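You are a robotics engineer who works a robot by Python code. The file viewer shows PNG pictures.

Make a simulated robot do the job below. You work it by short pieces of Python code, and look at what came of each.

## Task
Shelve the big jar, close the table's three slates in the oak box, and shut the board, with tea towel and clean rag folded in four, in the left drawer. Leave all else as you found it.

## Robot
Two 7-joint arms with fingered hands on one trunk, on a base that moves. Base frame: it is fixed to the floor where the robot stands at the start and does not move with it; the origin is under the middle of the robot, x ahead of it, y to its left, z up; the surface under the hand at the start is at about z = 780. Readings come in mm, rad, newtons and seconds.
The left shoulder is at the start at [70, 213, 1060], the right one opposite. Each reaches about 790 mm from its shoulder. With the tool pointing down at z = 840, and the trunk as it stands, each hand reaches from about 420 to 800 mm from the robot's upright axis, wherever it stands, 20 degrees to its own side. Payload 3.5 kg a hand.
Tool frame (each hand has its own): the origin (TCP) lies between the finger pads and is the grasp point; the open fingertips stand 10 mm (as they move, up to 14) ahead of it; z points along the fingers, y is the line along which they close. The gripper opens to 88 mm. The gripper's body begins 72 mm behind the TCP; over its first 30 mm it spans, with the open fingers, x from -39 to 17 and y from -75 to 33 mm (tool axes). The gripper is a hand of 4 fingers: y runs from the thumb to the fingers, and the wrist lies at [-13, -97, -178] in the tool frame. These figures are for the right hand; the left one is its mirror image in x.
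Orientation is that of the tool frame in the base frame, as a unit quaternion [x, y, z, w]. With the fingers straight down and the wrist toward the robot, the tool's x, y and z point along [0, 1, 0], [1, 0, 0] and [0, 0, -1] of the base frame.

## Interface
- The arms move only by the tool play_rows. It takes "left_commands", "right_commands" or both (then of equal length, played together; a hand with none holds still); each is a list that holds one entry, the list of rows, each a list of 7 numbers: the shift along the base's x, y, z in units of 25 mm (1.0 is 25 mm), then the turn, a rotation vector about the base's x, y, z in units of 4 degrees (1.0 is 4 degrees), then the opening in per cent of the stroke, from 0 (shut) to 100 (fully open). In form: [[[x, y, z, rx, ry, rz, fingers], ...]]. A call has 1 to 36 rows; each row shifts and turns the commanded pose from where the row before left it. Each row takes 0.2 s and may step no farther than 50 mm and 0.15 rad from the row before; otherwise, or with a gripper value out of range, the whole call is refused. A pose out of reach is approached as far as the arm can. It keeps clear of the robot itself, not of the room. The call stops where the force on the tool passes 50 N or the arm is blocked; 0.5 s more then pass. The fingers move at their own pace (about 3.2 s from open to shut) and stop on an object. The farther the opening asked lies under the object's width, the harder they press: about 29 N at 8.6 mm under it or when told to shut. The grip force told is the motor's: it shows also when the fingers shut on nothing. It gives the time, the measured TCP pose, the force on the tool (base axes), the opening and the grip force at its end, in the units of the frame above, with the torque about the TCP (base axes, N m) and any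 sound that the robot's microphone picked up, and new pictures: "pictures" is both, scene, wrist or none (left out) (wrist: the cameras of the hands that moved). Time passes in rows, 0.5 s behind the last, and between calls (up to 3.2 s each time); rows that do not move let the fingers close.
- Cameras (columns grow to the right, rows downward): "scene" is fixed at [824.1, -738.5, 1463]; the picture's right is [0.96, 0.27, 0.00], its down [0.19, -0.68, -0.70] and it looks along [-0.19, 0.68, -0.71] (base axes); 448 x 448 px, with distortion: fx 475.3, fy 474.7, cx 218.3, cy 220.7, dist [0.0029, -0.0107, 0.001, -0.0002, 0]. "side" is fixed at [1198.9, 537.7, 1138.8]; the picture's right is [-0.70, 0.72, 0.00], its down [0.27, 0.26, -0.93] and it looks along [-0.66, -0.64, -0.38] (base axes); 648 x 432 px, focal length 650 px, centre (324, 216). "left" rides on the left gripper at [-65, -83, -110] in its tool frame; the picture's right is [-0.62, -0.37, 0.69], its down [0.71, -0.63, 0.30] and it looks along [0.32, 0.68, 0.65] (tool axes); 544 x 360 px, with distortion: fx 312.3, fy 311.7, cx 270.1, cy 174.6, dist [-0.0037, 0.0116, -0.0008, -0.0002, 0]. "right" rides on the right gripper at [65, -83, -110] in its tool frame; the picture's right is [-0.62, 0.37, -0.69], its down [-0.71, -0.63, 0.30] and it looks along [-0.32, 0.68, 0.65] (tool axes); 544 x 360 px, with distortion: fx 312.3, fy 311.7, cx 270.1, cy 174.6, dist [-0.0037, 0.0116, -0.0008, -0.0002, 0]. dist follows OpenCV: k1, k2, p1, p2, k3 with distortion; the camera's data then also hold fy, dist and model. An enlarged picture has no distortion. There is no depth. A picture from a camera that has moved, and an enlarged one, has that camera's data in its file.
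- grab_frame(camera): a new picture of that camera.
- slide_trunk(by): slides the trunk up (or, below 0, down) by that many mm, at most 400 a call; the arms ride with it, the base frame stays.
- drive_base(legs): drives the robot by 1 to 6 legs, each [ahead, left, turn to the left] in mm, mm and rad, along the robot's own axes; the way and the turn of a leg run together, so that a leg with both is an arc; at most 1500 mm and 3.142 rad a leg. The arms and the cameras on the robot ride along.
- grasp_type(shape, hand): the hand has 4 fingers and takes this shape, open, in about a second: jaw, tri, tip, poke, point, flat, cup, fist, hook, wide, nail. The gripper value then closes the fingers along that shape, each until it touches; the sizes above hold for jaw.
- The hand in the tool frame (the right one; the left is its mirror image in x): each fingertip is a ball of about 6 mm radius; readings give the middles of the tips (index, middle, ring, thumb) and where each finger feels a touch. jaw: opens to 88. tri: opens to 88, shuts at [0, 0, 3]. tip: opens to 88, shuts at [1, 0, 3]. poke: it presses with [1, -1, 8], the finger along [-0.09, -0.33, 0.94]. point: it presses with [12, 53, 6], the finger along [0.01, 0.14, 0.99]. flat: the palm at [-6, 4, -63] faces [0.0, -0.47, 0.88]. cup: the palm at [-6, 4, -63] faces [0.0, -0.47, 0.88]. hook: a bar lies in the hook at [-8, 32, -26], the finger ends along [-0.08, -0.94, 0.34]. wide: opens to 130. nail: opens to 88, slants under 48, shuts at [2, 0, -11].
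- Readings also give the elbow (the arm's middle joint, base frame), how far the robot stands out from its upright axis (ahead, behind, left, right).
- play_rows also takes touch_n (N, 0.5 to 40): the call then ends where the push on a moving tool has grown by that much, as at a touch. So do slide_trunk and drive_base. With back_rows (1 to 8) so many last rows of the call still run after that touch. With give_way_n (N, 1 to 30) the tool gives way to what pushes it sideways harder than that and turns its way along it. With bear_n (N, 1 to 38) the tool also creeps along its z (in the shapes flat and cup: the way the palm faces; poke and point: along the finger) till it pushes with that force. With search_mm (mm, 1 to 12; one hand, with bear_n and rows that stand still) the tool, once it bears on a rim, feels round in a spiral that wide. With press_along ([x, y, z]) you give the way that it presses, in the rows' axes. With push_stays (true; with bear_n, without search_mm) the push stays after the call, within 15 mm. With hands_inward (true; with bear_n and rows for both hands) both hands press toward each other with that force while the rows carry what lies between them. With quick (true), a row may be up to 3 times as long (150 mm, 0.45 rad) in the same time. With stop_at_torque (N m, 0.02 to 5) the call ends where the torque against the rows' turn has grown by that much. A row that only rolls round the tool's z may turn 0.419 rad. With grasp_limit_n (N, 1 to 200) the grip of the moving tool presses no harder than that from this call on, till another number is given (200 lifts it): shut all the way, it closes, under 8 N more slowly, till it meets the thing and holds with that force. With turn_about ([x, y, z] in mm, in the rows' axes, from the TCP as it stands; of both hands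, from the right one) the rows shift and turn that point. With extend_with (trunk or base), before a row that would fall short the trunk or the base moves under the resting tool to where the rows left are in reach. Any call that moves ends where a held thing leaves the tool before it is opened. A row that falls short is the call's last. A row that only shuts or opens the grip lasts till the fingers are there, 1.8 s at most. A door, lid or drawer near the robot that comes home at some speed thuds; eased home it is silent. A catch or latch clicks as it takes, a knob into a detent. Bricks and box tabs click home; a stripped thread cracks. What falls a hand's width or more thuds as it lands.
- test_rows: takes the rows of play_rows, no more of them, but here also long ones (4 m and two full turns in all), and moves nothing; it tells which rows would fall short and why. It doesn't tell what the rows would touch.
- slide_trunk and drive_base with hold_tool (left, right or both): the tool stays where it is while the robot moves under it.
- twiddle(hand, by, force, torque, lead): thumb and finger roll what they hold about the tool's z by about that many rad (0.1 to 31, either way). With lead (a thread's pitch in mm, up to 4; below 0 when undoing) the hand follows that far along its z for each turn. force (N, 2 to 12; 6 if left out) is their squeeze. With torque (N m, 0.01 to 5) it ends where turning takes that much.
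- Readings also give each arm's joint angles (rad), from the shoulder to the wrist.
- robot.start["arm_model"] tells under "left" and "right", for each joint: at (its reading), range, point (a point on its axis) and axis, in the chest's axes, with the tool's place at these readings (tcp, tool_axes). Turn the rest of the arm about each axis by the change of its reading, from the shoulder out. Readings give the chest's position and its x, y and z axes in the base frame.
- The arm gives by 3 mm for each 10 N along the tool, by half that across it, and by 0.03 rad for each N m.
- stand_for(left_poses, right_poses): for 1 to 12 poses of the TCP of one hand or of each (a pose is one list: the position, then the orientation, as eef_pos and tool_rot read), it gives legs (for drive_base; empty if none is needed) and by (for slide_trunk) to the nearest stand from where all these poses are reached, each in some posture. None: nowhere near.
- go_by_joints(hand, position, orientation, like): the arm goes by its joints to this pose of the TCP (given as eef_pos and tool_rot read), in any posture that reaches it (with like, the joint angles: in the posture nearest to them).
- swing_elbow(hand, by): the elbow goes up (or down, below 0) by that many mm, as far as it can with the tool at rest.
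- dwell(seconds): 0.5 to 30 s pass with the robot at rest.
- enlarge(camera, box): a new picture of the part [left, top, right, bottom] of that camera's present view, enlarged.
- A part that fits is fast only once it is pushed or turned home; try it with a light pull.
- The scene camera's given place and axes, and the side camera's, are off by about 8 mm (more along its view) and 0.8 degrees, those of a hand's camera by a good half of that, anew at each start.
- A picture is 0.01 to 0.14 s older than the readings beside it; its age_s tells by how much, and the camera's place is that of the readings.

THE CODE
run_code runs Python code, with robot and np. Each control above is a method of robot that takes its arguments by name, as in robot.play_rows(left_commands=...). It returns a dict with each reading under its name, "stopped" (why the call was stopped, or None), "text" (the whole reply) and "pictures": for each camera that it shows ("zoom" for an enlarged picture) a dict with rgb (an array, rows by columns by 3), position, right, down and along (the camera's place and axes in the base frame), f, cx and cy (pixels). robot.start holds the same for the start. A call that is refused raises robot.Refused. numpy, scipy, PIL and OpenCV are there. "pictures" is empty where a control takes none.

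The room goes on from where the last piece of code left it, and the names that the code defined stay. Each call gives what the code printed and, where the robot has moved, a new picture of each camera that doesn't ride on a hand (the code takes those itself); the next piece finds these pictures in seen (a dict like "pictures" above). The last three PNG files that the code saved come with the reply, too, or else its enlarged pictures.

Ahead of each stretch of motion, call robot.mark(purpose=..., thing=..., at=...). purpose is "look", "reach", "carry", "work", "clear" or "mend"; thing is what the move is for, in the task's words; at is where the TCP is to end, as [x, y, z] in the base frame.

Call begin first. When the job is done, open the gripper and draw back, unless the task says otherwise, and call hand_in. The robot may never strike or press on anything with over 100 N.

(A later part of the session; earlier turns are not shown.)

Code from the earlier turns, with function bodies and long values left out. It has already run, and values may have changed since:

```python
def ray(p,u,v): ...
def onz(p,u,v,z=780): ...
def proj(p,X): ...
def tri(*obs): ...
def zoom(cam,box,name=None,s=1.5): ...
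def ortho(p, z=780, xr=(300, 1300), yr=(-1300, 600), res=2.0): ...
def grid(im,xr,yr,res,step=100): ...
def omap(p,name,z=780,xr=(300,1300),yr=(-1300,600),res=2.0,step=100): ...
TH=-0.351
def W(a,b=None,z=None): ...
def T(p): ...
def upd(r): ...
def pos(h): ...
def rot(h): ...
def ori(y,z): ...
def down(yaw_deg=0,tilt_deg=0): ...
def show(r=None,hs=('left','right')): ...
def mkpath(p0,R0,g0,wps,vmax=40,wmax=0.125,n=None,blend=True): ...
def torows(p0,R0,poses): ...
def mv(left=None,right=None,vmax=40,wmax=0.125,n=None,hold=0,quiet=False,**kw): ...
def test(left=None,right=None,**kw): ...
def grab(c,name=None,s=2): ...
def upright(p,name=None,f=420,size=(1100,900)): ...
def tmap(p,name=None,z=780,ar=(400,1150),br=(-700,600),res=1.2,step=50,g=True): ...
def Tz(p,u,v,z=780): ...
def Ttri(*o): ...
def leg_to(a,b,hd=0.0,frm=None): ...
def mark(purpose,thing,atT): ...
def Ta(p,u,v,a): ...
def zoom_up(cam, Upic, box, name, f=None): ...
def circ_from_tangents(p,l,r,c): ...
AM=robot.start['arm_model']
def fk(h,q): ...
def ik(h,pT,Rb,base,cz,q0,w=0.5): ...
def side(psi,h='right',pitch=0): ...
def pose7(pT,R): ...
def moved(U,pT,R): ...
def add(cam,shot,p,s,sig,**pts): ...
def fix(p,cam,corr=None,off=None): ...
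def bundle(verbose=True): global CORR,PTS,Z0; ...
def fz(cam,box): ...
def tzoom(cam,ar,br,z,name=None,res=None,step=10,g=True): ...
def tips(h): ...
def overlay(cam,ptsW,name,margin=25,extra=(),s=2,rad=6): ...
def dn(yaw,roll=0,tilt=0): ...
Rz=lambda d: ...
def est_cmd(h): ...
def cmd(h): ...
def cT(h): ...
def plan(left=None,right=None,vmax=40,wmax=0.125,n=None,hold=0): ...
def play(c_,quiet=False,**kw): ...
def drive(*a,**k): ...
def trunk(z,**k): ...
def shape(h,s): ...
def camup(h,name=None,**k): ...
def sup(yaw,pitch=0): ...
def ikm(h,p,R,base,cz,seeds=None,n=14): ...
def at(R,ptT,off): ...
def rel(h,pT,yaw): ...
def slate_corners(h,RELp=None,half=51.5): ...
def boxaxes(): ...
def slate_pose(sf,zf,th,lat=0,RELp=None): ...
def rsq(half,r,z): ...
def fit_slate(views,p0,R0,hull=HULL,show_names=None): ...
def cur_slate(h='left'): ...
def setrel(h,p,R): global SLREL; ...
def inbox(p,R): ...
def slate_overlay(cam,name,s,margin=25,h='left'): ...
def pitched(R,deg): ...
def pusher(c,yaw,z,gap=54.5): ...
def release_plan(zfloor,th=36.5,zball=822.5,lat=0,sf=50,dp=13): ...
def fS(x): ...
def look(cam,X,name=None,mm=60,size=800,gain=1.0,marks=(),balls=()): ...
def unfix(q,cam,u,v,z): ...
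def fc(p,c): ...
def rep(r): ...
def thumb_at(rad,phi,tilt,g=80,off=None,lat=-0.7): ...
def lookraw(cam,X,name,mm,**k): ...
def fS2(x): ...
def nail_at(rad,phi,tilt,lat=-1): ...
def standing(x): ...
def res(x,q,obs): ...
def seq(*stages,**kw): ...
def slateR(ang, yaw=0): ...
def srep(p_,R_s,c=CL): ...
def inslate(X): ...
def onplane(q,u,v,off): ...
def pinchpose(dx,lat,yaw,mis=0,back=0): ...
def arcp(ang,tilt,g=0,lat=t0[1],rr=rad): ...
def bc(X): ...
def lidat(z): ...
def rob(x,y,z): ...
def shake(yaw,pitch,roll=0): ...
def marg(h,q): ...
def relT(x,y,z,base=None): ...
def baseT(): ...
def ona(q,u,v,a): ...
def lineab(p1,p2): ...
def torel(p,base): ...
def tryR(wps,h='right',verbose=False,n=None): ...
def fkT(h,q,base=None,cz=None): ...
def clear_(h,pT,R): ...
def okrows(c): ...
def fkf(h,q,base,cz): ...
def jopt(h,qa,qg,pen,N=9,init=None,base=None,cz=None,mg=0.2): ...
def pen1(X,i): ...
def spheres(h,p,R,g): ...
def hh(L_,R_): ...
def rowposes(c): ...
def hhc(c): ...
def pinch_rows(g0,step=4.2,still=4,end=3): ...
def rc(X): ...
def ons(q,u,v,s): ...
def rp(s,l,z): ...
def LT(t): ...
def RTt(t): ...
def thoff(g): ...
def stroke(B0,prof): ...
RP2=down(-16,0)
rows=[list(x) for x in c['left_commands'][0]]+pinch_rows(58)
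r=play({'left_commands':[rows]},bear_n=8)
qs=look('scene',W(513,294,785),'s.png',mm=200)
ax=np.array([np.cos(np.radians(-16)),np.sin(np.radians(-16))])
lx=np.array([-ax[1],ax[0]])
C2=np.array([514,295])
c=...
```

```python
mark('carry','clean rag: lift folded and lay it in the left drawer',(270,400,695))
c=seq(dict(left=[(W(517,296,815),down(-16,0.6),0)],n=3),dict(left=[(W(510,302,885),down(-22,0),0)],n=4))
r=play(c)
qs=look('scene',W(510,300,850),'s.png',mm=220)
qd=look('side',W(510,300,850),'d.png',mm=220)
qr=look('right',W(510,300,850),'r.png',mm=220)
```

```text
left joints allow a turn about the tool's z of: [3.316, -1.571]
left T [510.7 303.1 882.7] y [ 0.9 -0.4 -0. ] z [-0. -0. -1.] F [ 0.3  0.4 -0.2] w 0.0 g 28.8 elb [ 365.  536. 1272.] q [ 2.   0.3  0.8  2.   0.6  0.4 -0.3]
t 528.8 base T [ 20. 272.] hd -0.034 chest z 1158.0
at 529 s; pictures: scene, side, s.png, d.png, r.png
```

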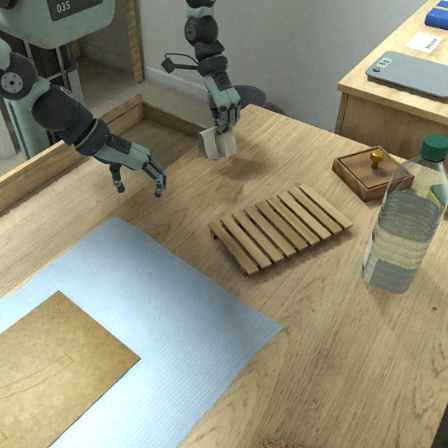

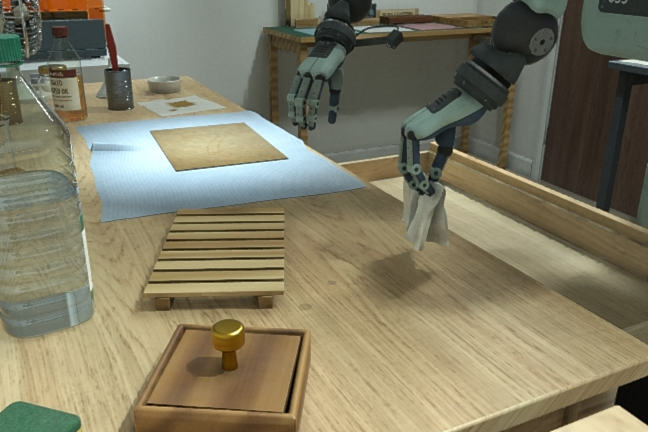

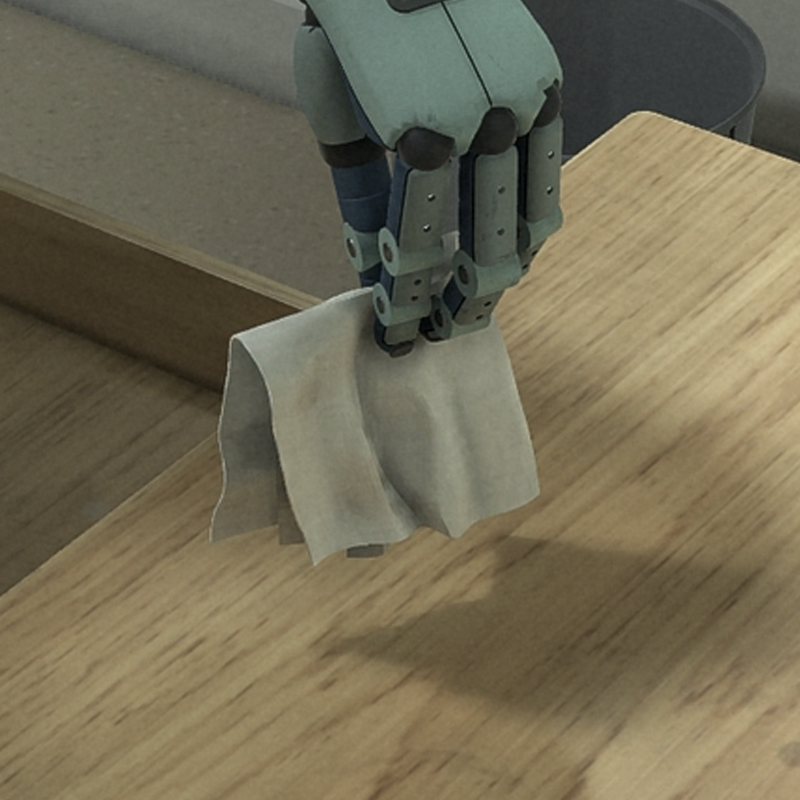

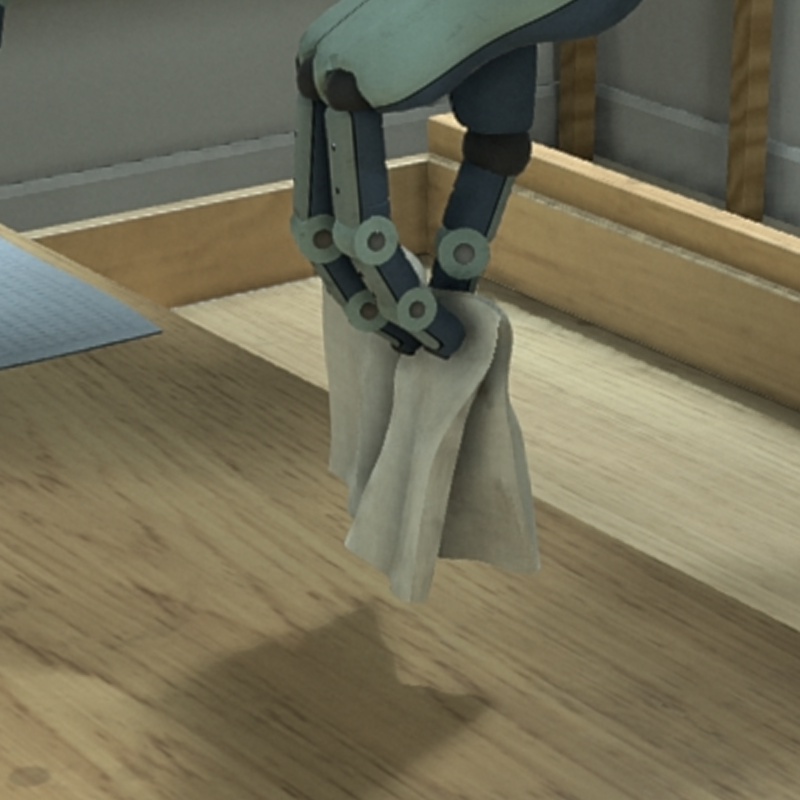

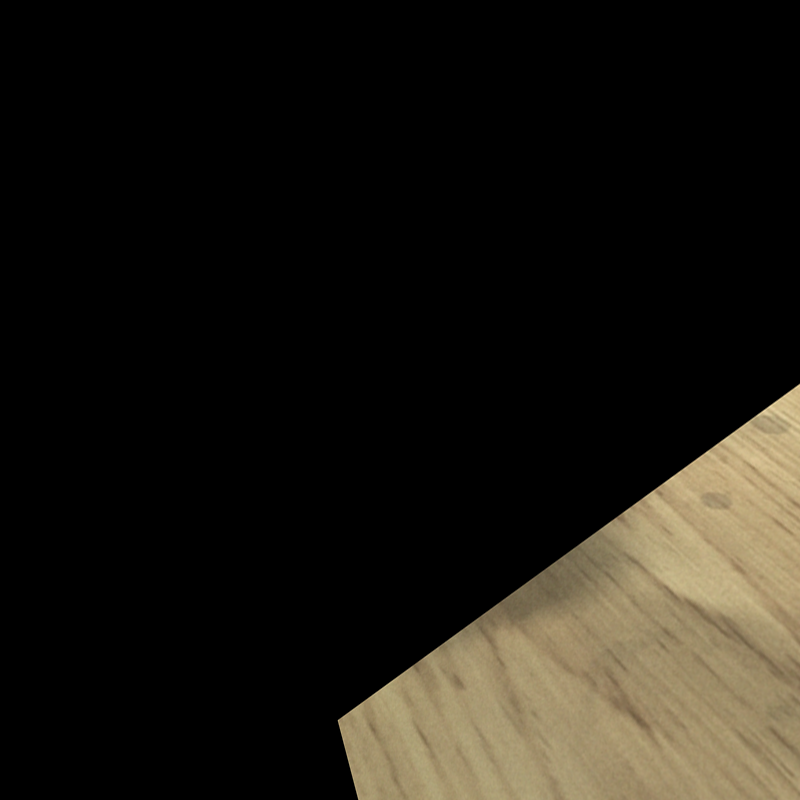

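```python
FL=677.5
def laypath(a0,b_end,yaw,tl,sgn):
    u=np.array([np.cos(np.radians(yaw)),np.sin(np.radians(yaw))])*sgn   # sweep direction
    E=np.array([a0,b_end]); out=[]
    for h,x,t in [(80,0,0.85),(62,22,1),(42,55,1),(24,80,1),(14,92,1)]:
        p=E-u*(92-x); out.append((W(p[0],p[1],FL+h),down(yaw,tl*t),0))
    return out
for yaw,tl,sgn,be in [(-90,-30,1,345),(-90,-40,1,345),(-75,-30,1,345),(-90,20,-1,355)]:
    lp=laypath(270,be,yaw,tl,sgn)
    c=seq(dict(left=[(W(400,350,880),down(-55,tl*0.2),0),(W(300,T(lp[0][0])[1]-15*sgn,830),down(yaw,tl*0.6),0),lp[0]],vmax=45),dict(left=lp[1:],vmax=16))
    print(yaw,tl,len(c['left_commands'][0]),okrows(c))
```

```text
-90 -30 22 (True, 'every row is in reach')
-90 -40 22 (True, 'every row is in reach')
-75 -30 20 (True, 'every row is in reach')
-90 20 22 (True, 'every row is in reach')
at 529 s; pictures: scene, side
```

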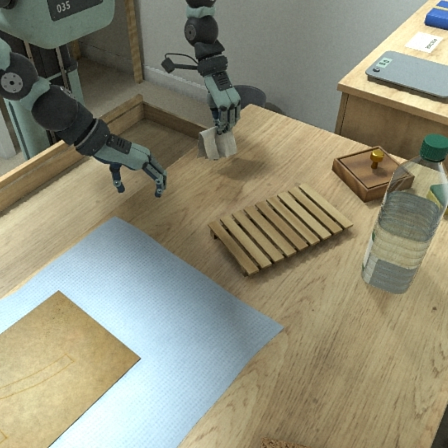

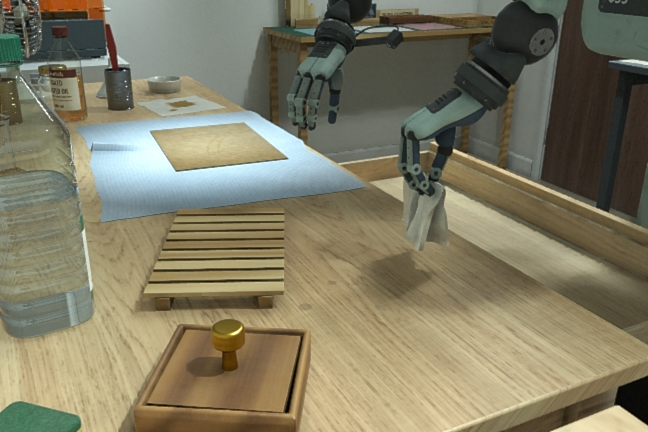

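```python
Rl=down(-90,-35)
c=plan(left=[(W(410,345,880),down(-52,-7),0),(W(310,385,830),down(-85,-22),0),(W(295,405,FL+84),Rl,0)],vmax=42)
print(okrows(c))
r=play(c)
qs=look('scene',W(295,415,735),'s.png',mm=260)
qd=look('side',W(295,415,740),'d.png',mm=260)
ql=look('left',W(295,425,715),'l.png',mm=200)
```

```text
(True, 'every row is in reach')
left joints allow a turn about the tool's z of: [1.745, -0.524]
left T [294.9 406.6 759.8] y [ 0.  -0.8 -0.6] z [-0.   0.6 -0.8] F [ 0.2  0.3 -0.5] w 0.0 g 28.7 elb [ 388.  503. 1208.] q [ 1.8  0.2  0.6  2.3  0.6  0.3 -1.3]
t 532.3 base T [ 20. 272.] hd -0.034 chest z 1158.6
at 533 s; pictures: scene, side, s.png, d.png, l.png
```

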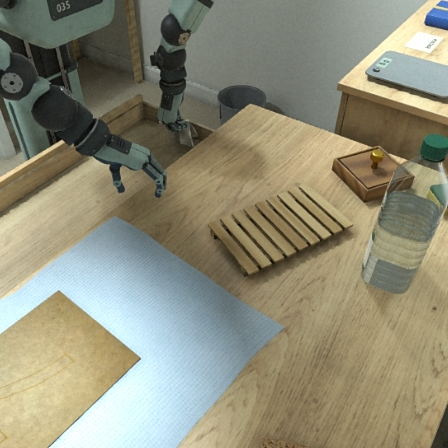

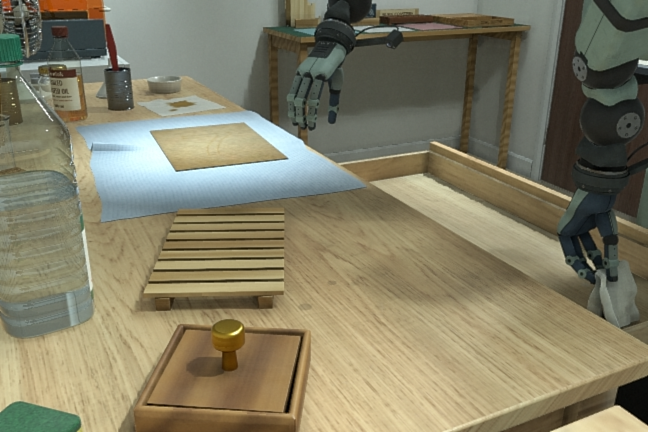

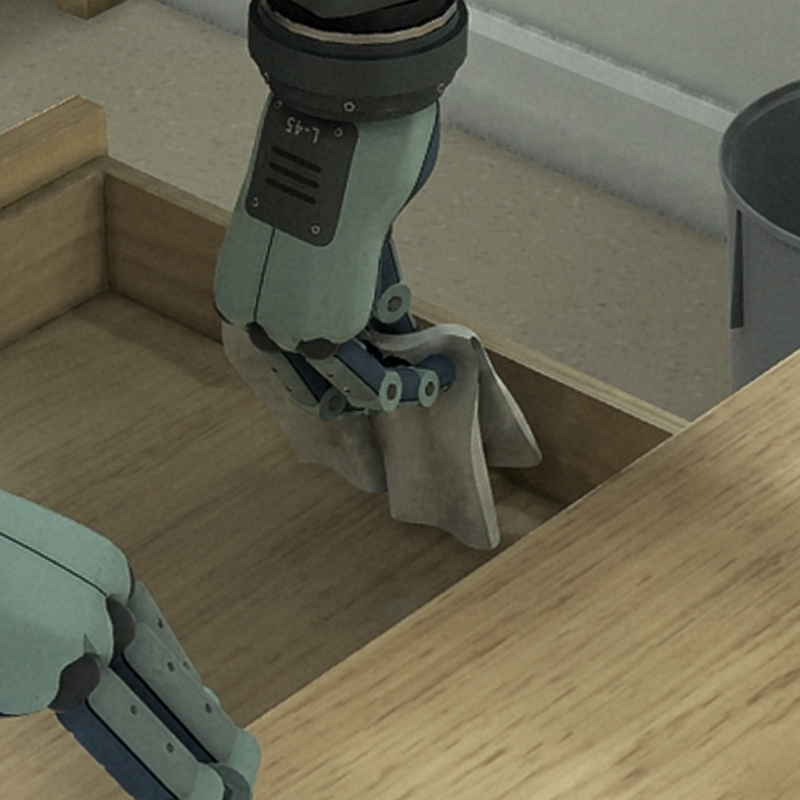

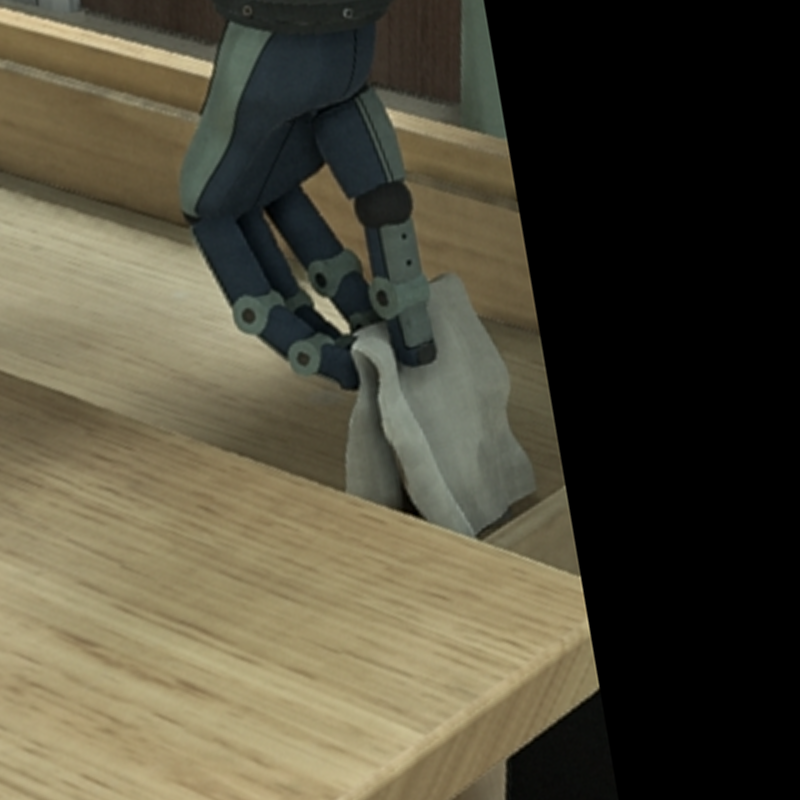

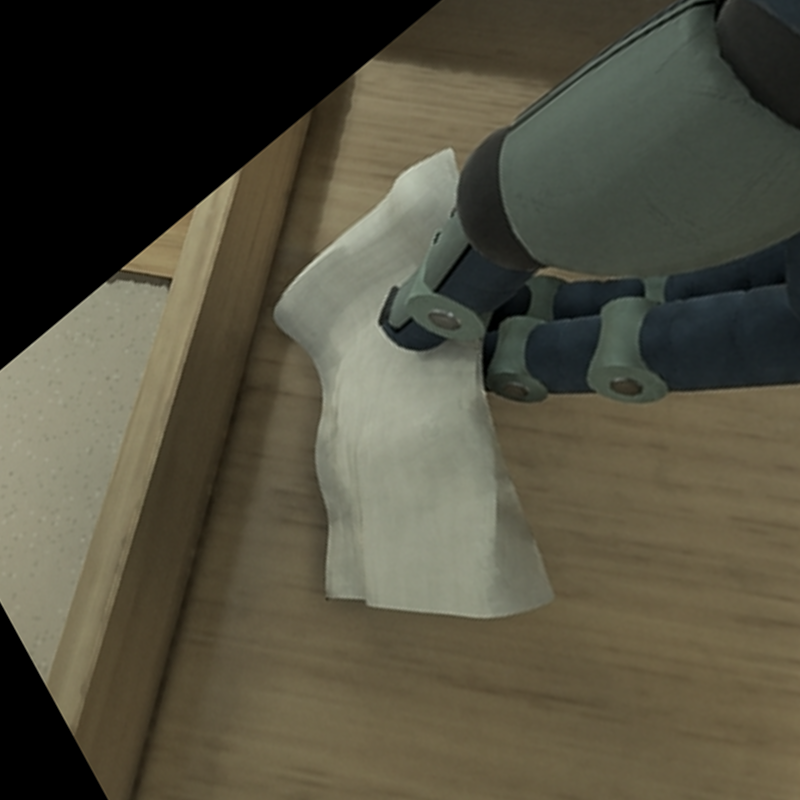

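```python
wp=[(W(295,406-x,FL+h),down(-90,t),0) for h,x,t in [(75,4,-36),(68,20,-37),(61,40,-38),(50,62,-38),(36,80,-37),(24,89,-36),(16,93,-35)]]
c=seq(*[dict(left=[w],n=1) for w in wp]); print(okrows(c))
r=play(c)
qs=look('scene',W(295,345,690),'s.png',mm=240)
ql=look('left',W(295,345,685),'l.png',mm=200)
```

```text
(True, 'every row is in reach')
left joints allow a turn about the tool's z of: [1.222, -0.873]
left T [295.1 314.2 692. ] y [ 0.  -0.8 -0.6] z [-0.   0.6 -0.8] F [0.2 0.8 0.2] w 0.0 g 29.0 elb [ 383.  411. 1141.] q [ 1.6 -0.2  0.7  1.9  0.6  0.2 -1.2]
t 534.5 base T [ 20. 272.] hd -0.034 chest z 1158.8
at 535 s; pictures: scene, side, s.png, l.png
```

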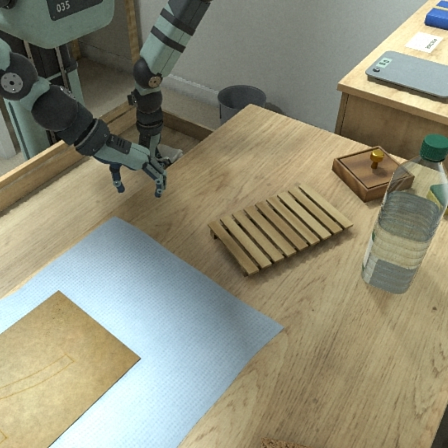

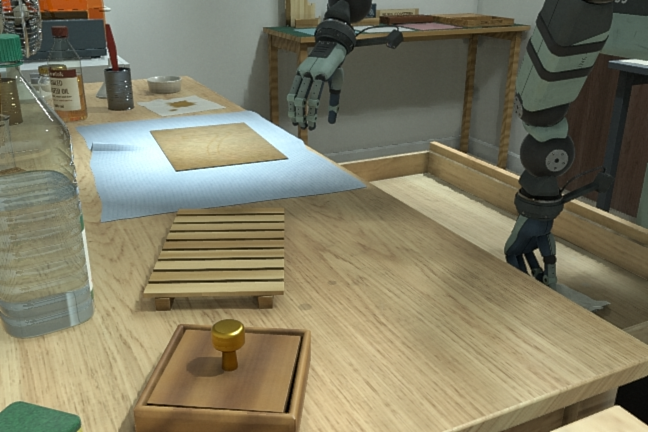

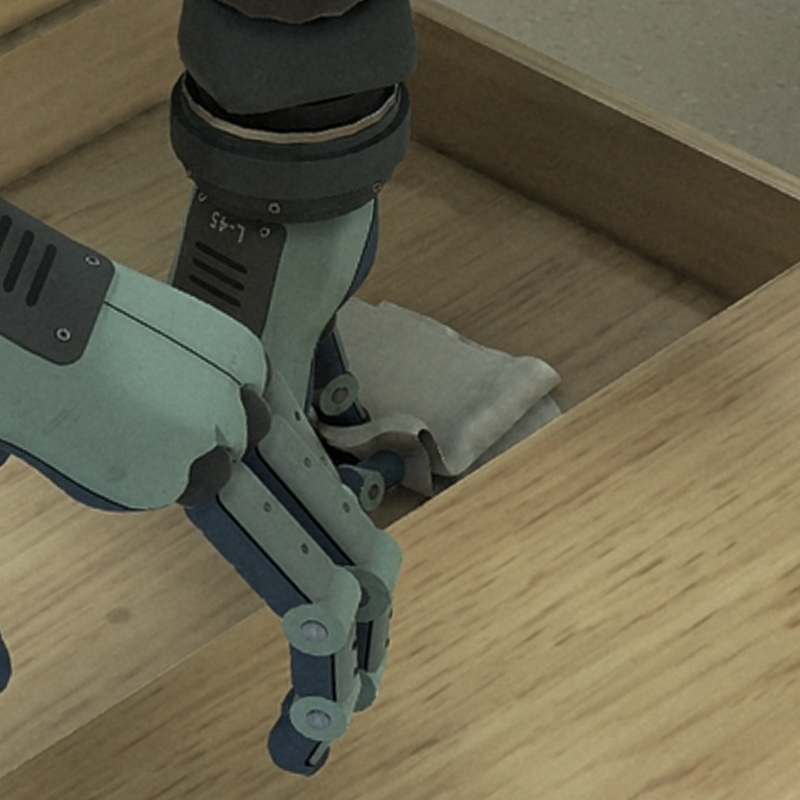

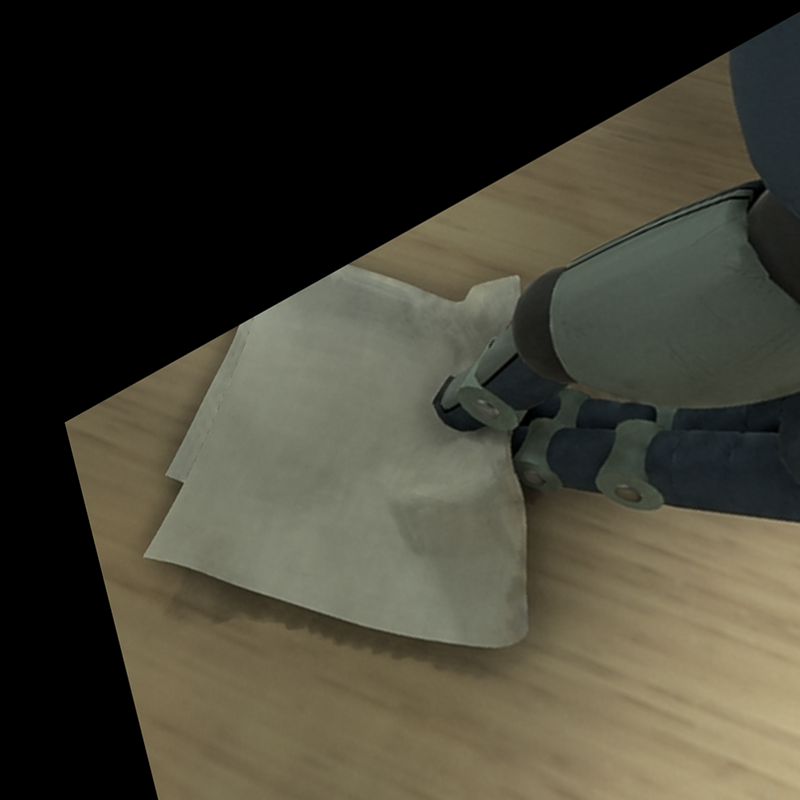

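```python
mark('clear','clean rag: let go in the drawer',(320,250,850))
wp=[(W(295,b,FL+h),down(-90,t),45) for b,h,t in [(313,17,-35),(313,19,-35),(312,22,-35),(311,25,-35),(309,28,-35),(305,31,-34),(296,37,-32),(285,52,-28)]]
c=seq(*[dict(left=[w],n=1) for w in wp],dict(left=[(W(310,250,860),down(-75,-10),60)],n=5)); print(okrows(c))
r=play(c)
qs=look('scene',W(295,345,685),'s.png',mm=200)
qd=look('side',W(295,345,690),'d.png',mm=200)
ql=look('left',W(295,345,685),'l.png',mm=200)
```

```text
(True, 'every row is in reach')
left joints allow a turn about the tool's z of: [1.92, -0.698]
left T [310.2 251.  859. ] y [ 0.3 -0.9 -0.2] z [-0.1  0.2 -1. ] F [ 0.2  0.6 -0.1] w 51.4 g 0.1 elb [ 375.  508. 1255.] q [ 2.   0.2  0.9  2.3  0.5  0.4 -0.9]
t 537.6 base T [ 20. 272.] hd -0.034 chest z 1157.3
at 538 s; pictures: scene, side, s.png, d.png, l.png
```

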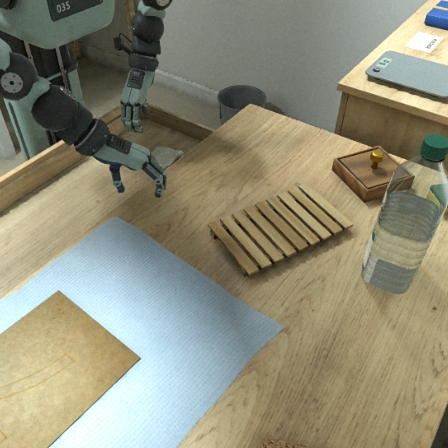

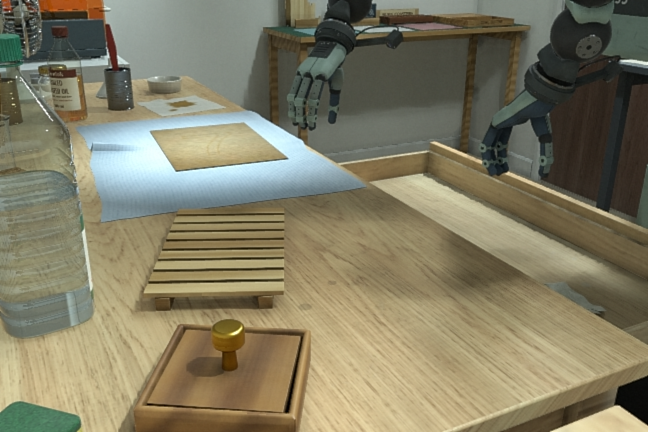

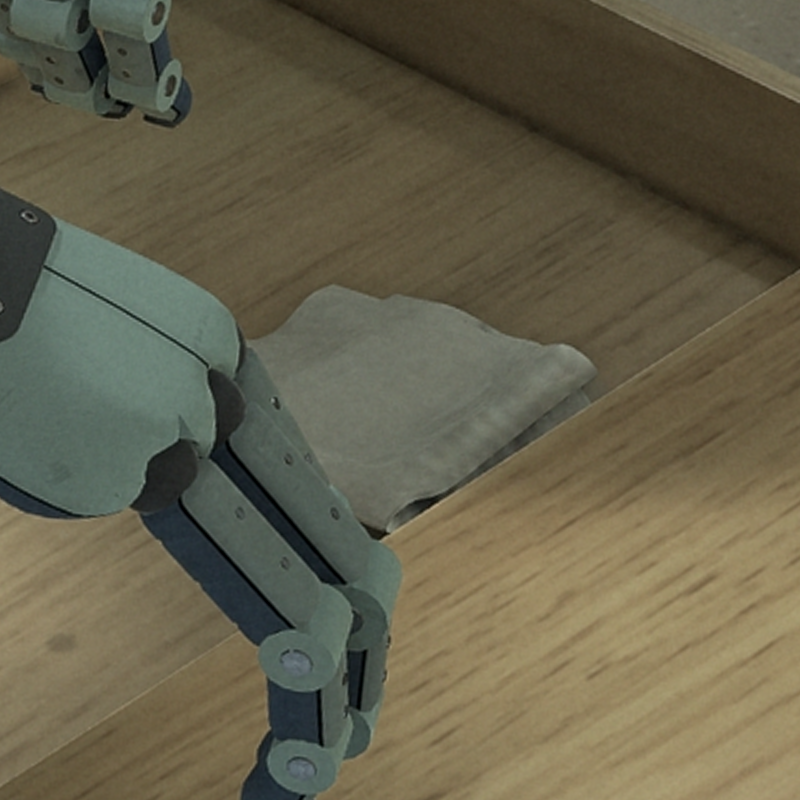

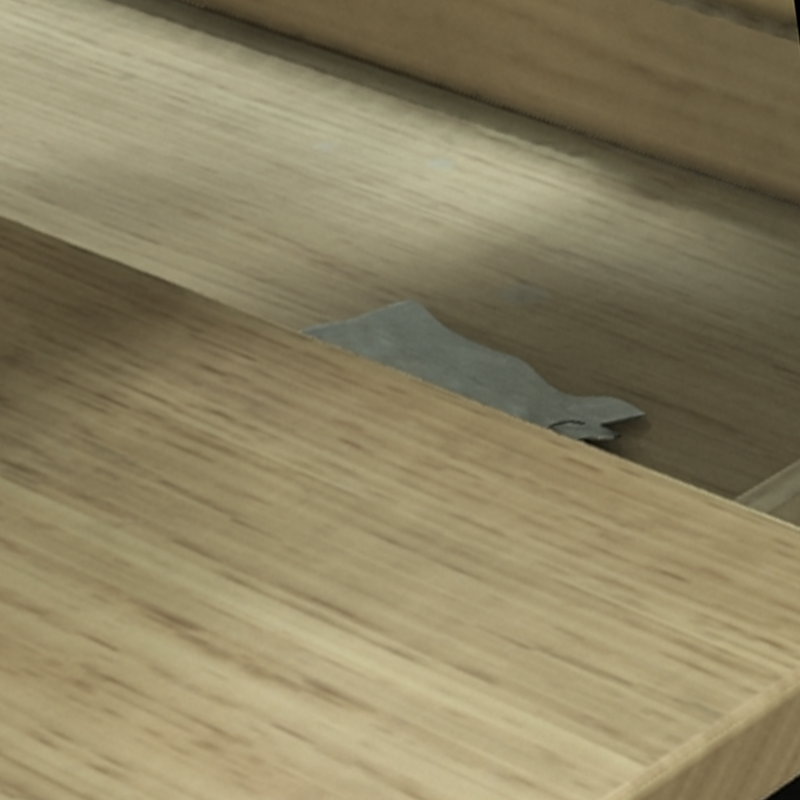

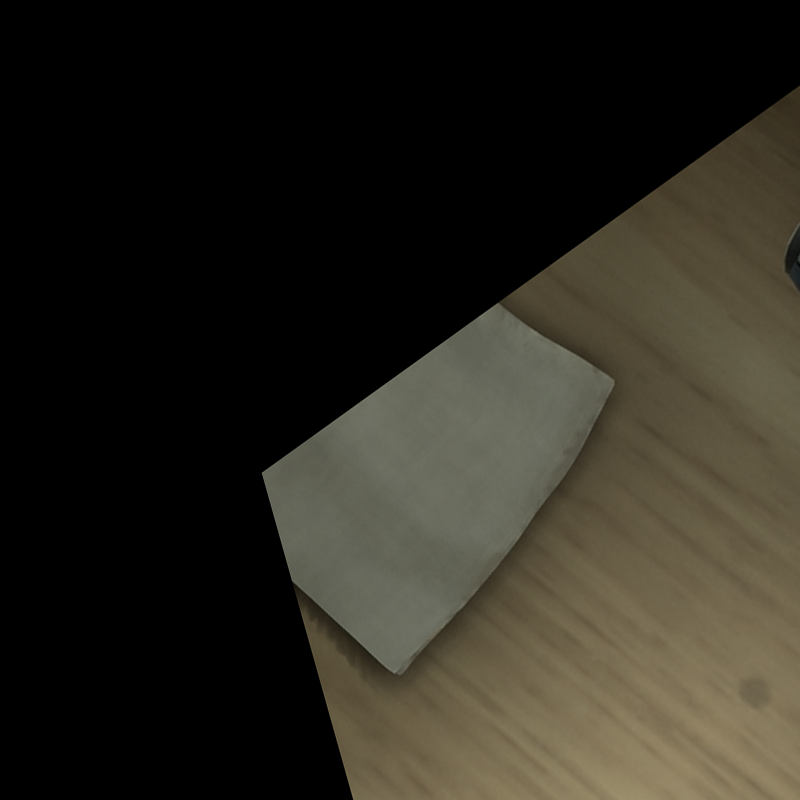

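```python
grab('left','l.png',1.6)
tzoom('scene',(380,900),(-640,100),780,'t_scene.png',step=20)
tzoom('side',(380,900),(-640,100),780,'t_side.png',step=20)
```

```text
at 538 s; pictures: l.png, t_scene.png, t_side.png
```

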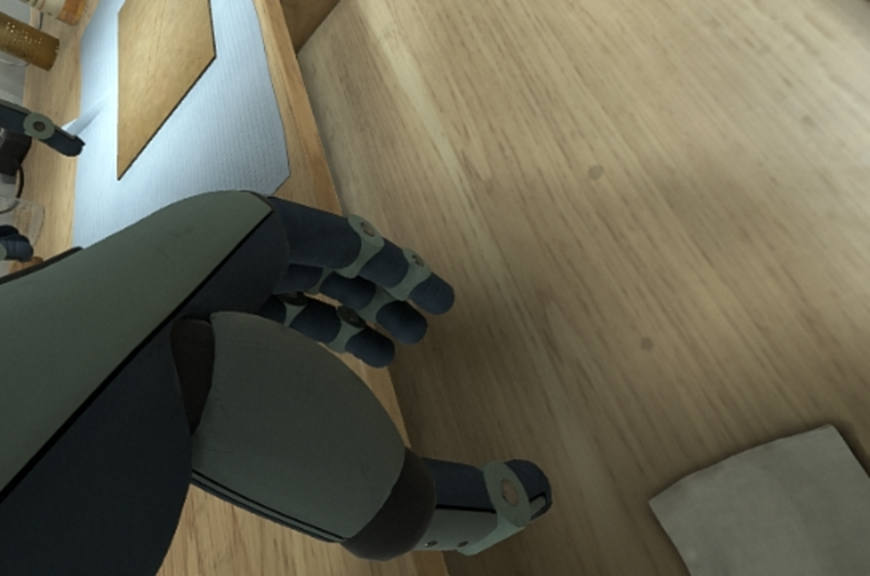

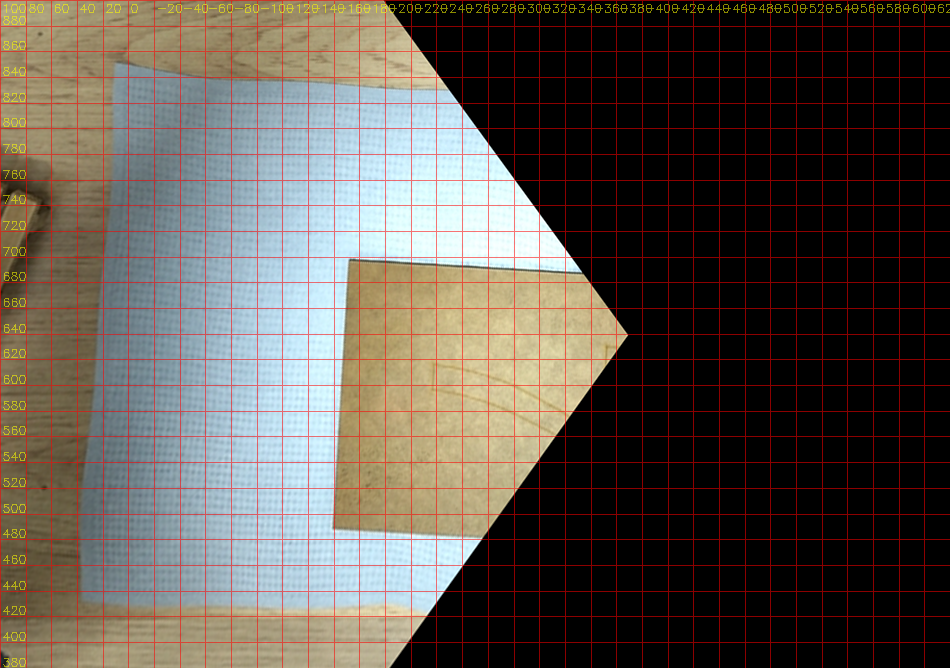

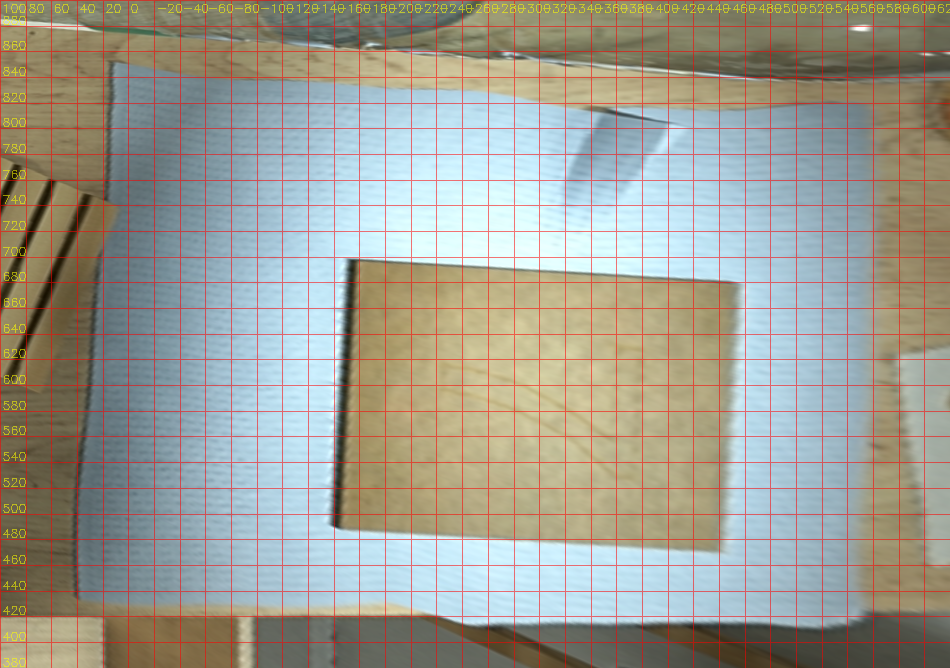

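```python
out=ikm('left',np.array([385,-312,781.]),sup(-20,5),(0,-270,0.0),1160)
print(type(out), out if not isinstance(out,list) else out[:2])
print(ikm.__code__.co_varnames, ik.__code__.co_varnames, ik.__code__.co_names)
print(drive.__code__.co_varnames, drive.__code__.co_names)
print(sup(0,0).as_matrix(), TH if 'TH' in globals() else None)
am=robot.start['arm_model']
for h in ('left','right'):
    print(h,[np.round(j['range'],2).tolist() for j in (am[h]['joints'] if isinstance(am[h],dict) and 'joints' in am[h] else am[h])] if True else '')
```

```text
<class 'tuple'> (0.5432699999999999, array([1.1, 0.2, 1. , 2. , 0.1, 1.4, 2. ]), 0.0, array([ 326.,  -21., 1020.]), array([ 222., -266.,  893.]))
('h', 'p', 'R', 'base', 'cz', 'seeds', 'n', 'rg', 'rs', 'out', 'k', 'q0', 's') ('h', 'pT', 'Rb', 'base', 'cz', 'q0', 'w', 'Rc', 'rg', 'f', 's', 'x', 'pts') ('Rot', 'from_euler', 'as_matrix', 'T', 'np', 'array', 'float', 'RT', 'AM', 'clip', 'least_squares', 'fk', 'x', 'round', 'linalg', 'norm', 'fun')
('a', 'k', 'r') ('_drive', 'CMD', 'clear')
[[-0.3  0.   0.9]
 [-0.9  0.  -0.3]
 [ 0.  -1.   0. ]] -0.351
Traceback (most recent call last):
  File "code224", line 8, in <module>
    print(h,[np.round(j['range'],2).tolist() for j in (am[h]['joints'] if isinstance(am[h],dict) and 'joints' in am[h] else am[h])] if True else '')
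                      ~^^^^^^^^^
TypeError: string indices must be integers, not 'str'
at 538 s; pictures: none, as the robot has not moved
```

```python
print({k:(type(v).__name__) for k,v in AM['left'].items()} if isinstance(AM['left'],dict) else type(AM['left']))
FT_R=np.array([5.3,49.5,2.3]); FT_L=np.array([8.8,50,2.6])
Rrake=dn(30,-5,-5); Rpin=dn(-50,0,-5)
print('rake tips',[ (T(at(Rrake,(700,-322,784),FT_R)+Rrake.apply(o))) for o in ([5.3,49.5,2.3],[-9,50,3],[-23,50,0],[0,-50,1])])
import time
def M(h,p,R,base,cz,n=5):
    o=ikm(h,np.array(p,float),R,base,cz,n=n)
    return None if o is None else (round(o[0],2),round(o[2],1))
t0=time.time()
for base in [(40,-280,0),(0,-280,0),(40,-200,-0.1)]:
  for cz in (1080,1160):
    print(base,cz,'pin',M('left',T(at(Rpin,(725,-280,786),FT_L)),Rpin,base,cz),'rake',M('right',T(at(Rrake,(703,-322,784),FT_R)),Rrake,base,cz),M('right',T(at(Rrake,(570,-316,784),FT_R)),Rrake,base,cz),
      'pickL',[M('left',(385,-312,781),sup(y,0),base,cz) for y in (-10,-30)],'pickR',[M('right',(385,-312,781),sup(y,0),base,cz) for y in (10,30)])
print(time.time()-t0)
```

```text
{'at': 'list', 'range': 'list', 'point': 'list', 'axis': 'list', 'slides': 'list', 'tcp': 'list', 'tool_axes': 'list'}
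rake tips [array([ 700., -322.,  784.]), array([ 707.6, -334.1,  784.5]), array([ 714.8, -345.8,  788.7]), array([ 616.9, -376. ,  794.4])]
(40, -280, 0) 1080 pin (0.39, 0.0) rake (0.49, 0.0) (0.6, 0.0) pickL [(0.15, 0.0), (0.19, 0.0)] pickR [(0.15, 0.0), (0.03, 0.0)]
(40, -280, 0) 1160 pin (0.34, 0.0) rake (0.45, 0.0) (0.69, 0.0) pickL [(0.3, 0.0), (0.26, 0.0)] pickR [(0.3, 0.0), (0.33, 0.0)]
(0, -280, 0) 1080 pin None rake (0.4, 0.0) (0.68, 0.0) pickL [(0.28, 0.0), (0.26, 0.0)] pickR [(0.22, 0.0), (0.17, 0.0)]
(0, -280, 0) 1160 pin None rake (0.35, 0.0) (0.63, 0.0) pickL [(0.42, 0.0), (0.54, 0.0)] pickR [(0.02, 0.0), (0.43, 0.0)]
(40, -200, -0.1) 1080 pin (0.35, 0.0) rake (0.5, 0.0) (0.62, 0.0) pickL [(0.1, 0.0), (0.36, 0.0)] pickR [(0.05, 0.0), (0.04, 0.0)]
(40, -200, -0.1) 1160 pin (0.3, 0.0) rake (0.47, 0.0) (0.75, 0.0) pickL [(0.27, 0.0), (0.05, 0.0)] pickR [(0.03, 0.0), (0.32, 0.0)]
11.876574754714966
at 538 s; pictures: none, as the robot has not moved
```

```python
mark('reach','board: stand in front of it',(705,-322,800))
r=drive((42,-278,0.0))
show(r)
grab('right','r.png',1.6); grab('left','l.png',1.6)
```

```text
left T [ 334.6 -274.3  858.2] y [ 0.3 -0.9 -0.2] z [-0.1  0.2 -1. ] F [ 0.3  0.3 -0.1] w 51.5 g 0.0 elb [ 390.  -15. 1255.] q [ 2.   0.2  0.9  2.3  0.5  0.4 -0.9]
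right T [ 551.  -477.2  899.1] y [0.8 0.6 0.1] z [ 0.1  0.1 -1. ] F [-0.1 -0.4  0.6] w 58.9 g 0.1 elb [ 296. -676. 1277.] q [ 2.3  0.8  0.3  2.   0.1  0.1 -1.2]
t 541.4 base T [  38. -259.] hd 0.008 chest z 1157.5
stands out [570.0, 260.0, 320.0, 490.0]
left T [ 334.6 -274.3  858.2] y [ 0.3 -0.9 -0.2] z [-0.1  0.2 -1. ] F [ 0.3  0.3 -0.1] w 51.5 g 0.0 elb [ 390.  -15. 1255.] q [ 2.   0.2  0.9  2.3  0.5  0.4 -0.9]
right T [ 551.  -477.2  899.1] y [0.8 0.6 0.1] z [ 0.1  0.1 -1. ] F [-0.1 -0.4  0.6] w 58.9 g 0.1 elb [ 296. -676. 1277.] q [ 2.3  0.8  0.3  2.   0.1  0.1 -1.2]
t 541.4 base T [  38. -259.] hd 0.008 chest z 1157.5
at 541 s; pictures: scene, side, r.png, l.png
```

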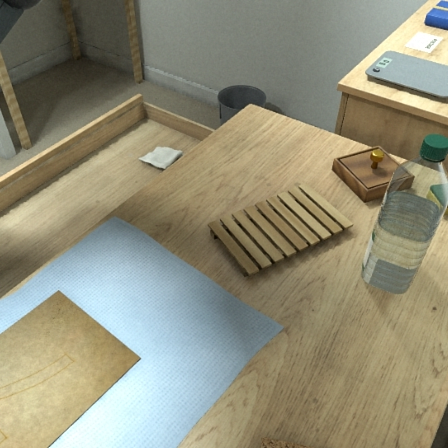

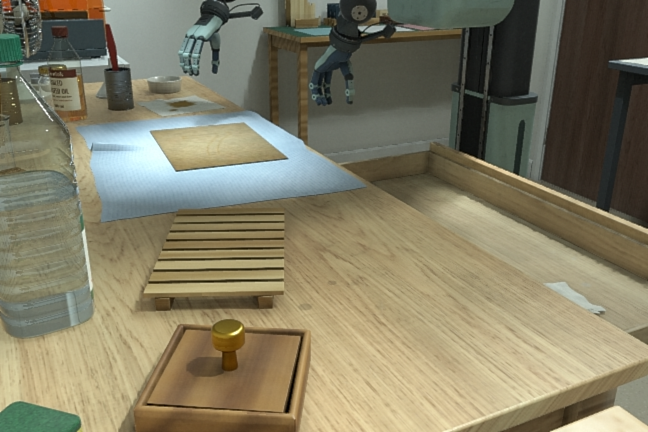

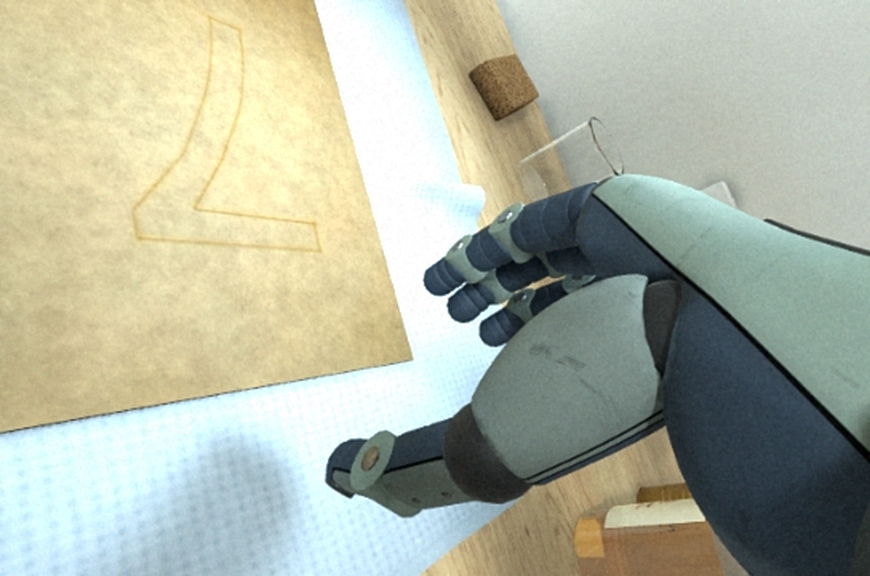

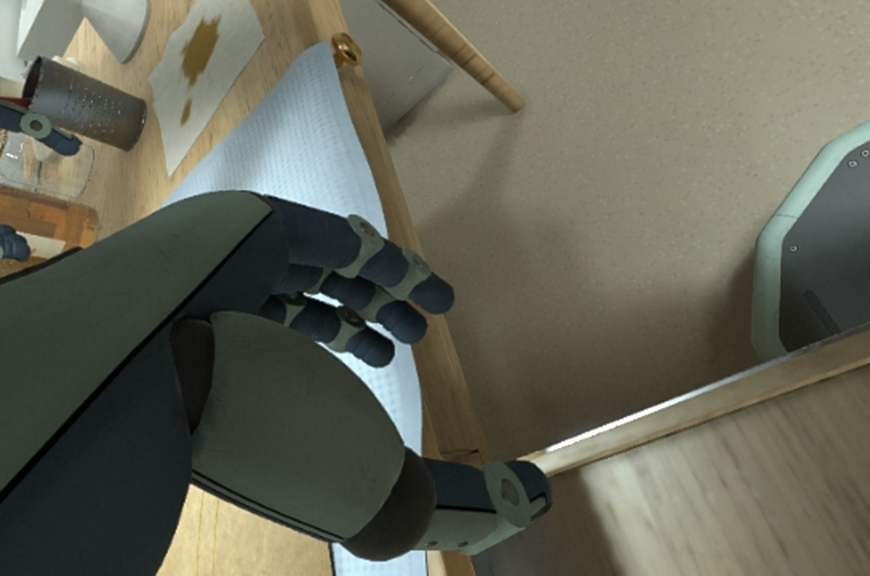

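```python
pr=grab('right')
for uv in [(412,358),(0,432),(315,0)]:
    print(Tz(pr,uv[0]/1.6,uv[1]/1.6,781.5))
Rrake=dn(30,-5,-5); Rpin=dn(-50,0,-5)
pK=at(Rrake,(703,-323,800),FT_R); pP=at(Rpin,(722,-272,800),FT_L)
c=plan(left=[(W(520,-220,870),down(-60,-7),80),(pP+[0,0,25],Rpin,100),(pP,Rpin,100)],right=[(pK+[0,0,30],Rrake,100),(pK,Rrake,100)],vmax=42)
print(len(c['left_commands'][0]),okrows(c),hhc(c))
```

```text
[ 680.8 -463.8  781.5]
[ 476.9 -453.3  781.5]
[ 698.4 -174.2  781.5]
11 (True, 'every row is in reach') [164, 148, 135, 122, 112, 100, 78, 49, 21, 8, 6]
at 541 s; pictures: scene, side
```

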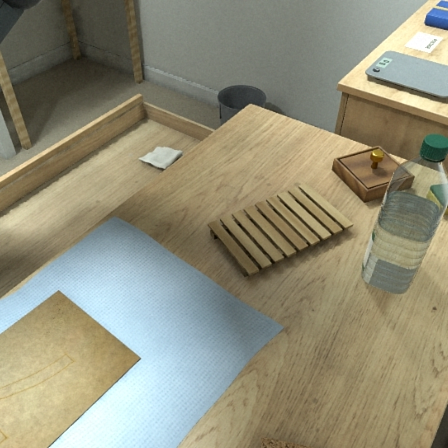

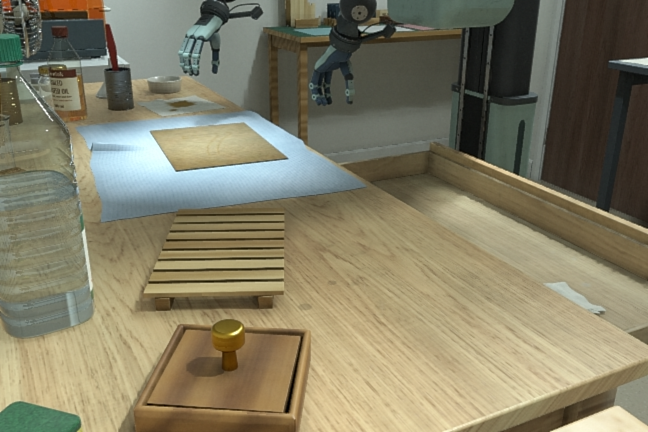

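```python
for yl,yr,bp in [(-50,30,-245),(-55,38,-250),(-50,38,-240)]:
    Rrake=dn(yr,-5,-5); Rpin=dn(yl,0,-5)
    pK=at(Rrake,(705,-311,797),FT_R); pP=at(Rpin,(724,bp,797),FT_L)
    c=seq(dict(left=[(W(520,-200,870),down(-60,-7),80),(pP+[0,0,25],Rpin,100),(pP,Rpin,100)],right=[(pK+[0,0,30],Rrake,100),(pK,Rrake,100)],vmax=42),
          dict(left=[(pP-[0,0,10],Rpin,100)],right=[(at(Rrake,(575,-311,785),FT_R),Rrake,100)],n=6))
    print(yl,yr,bp,okrows(c),hhc(c)[8:])
```

```text
-50 30 -245 (True, 'every row is in reach') [33, 22, 21, 25, 41, 62, 83, 93, 96]
-55 38 -250 (True, 'every row is in reach') [29, 17, 16, 20, 38, 56, 78, 100, 105]
-50 38 -240 (True, 'every row is in reach') [35, 26, 25, 29, 45, 63, 84, 100, 103]
at 541 s; pictures: scene, side
```

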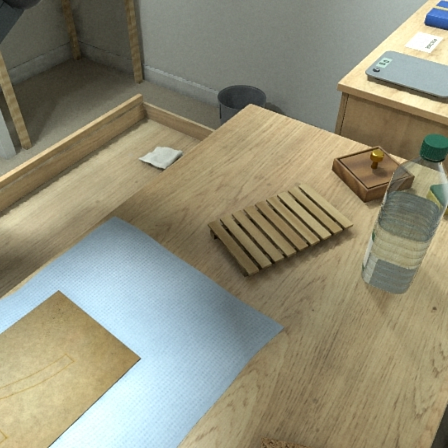

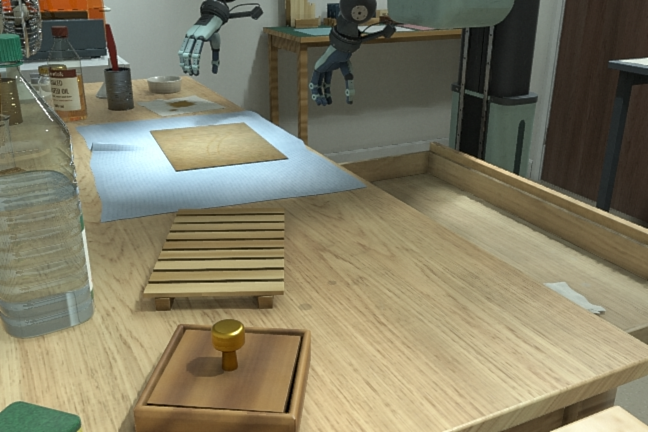

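```python
Rrake=dn(30,-5,-5); Rpin=dn(-50,0,-5)
pK=at(Rrake,(705,-311,794),FT_R); pP=at(Rpin,(724,-245,794),FT_L)
c=plan(left=[(W(520,-200,870),down(-60,-7),80),(pP+[0,0,28],Rpin,100),(pP,Rpin,100)],right=[(pK+[0,0,35],Rrake,100),(pK,Rrake,100)],vmax=40)
mark('reach','board: fingertip behind its far edge, towel held',T(pK)-[0,0,9])
r=play(c)
print([T(t) for t in tips('left')],[T(t) for t in tips('right')])
qr=look('right',W(700,-311,782),'r.png',mm=90,balls=tips('right'))
ql=look('left',W(705,-260,782),'l.png',mm=110,balls=tips('left'))
```

```text
left joints allow a turn about the tool's z of: [0.349, -1.222] | right joints allow a turn about the tool's z of: [1.047, -0.873]
left T [ 685.8 -212.3  801. ] y [ 0.6 -0.8 -0.1] z [-0.1  0.1 -1. ] F [0.3 0.5 0.1] w 88.1 g 0.0 elb [ 408.  -44. 1140.] q [ 1.6  0.1  0.8  0.8  0.3 -0.4 -1.3]
right T [ 665.7 -339.1  801. ] y [ 0.9  0.5 -0.1] z [-0.  -0.1 -1. ] F [-0.4 -0.3 -0.2] w 87.8 g 0.1 elb [ 408. -485. 1192.] q [ 1.8  0.1  0.6  1.2  0.3 -0.  -0.8]
t 544.8 base T [  38. -260.] hd 0.008 chest z 1158.3
[array([ 713.9, -254. ,  795. ]), array([ 725.2, -243.4,  792.6]), array([ 735.5, -235.5,  795.5]), array([ 654. , -174.2,  804.4])] [array([ 705.2, -310.8,  795. ]), array([ 711.9, -321.9,  793.5]), array([ 720.1, -335.9,  798.6]), array([ 621.6, -365.4,  804.6])]
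at 545 s; pictures: scene, side, r.png, l.png
```

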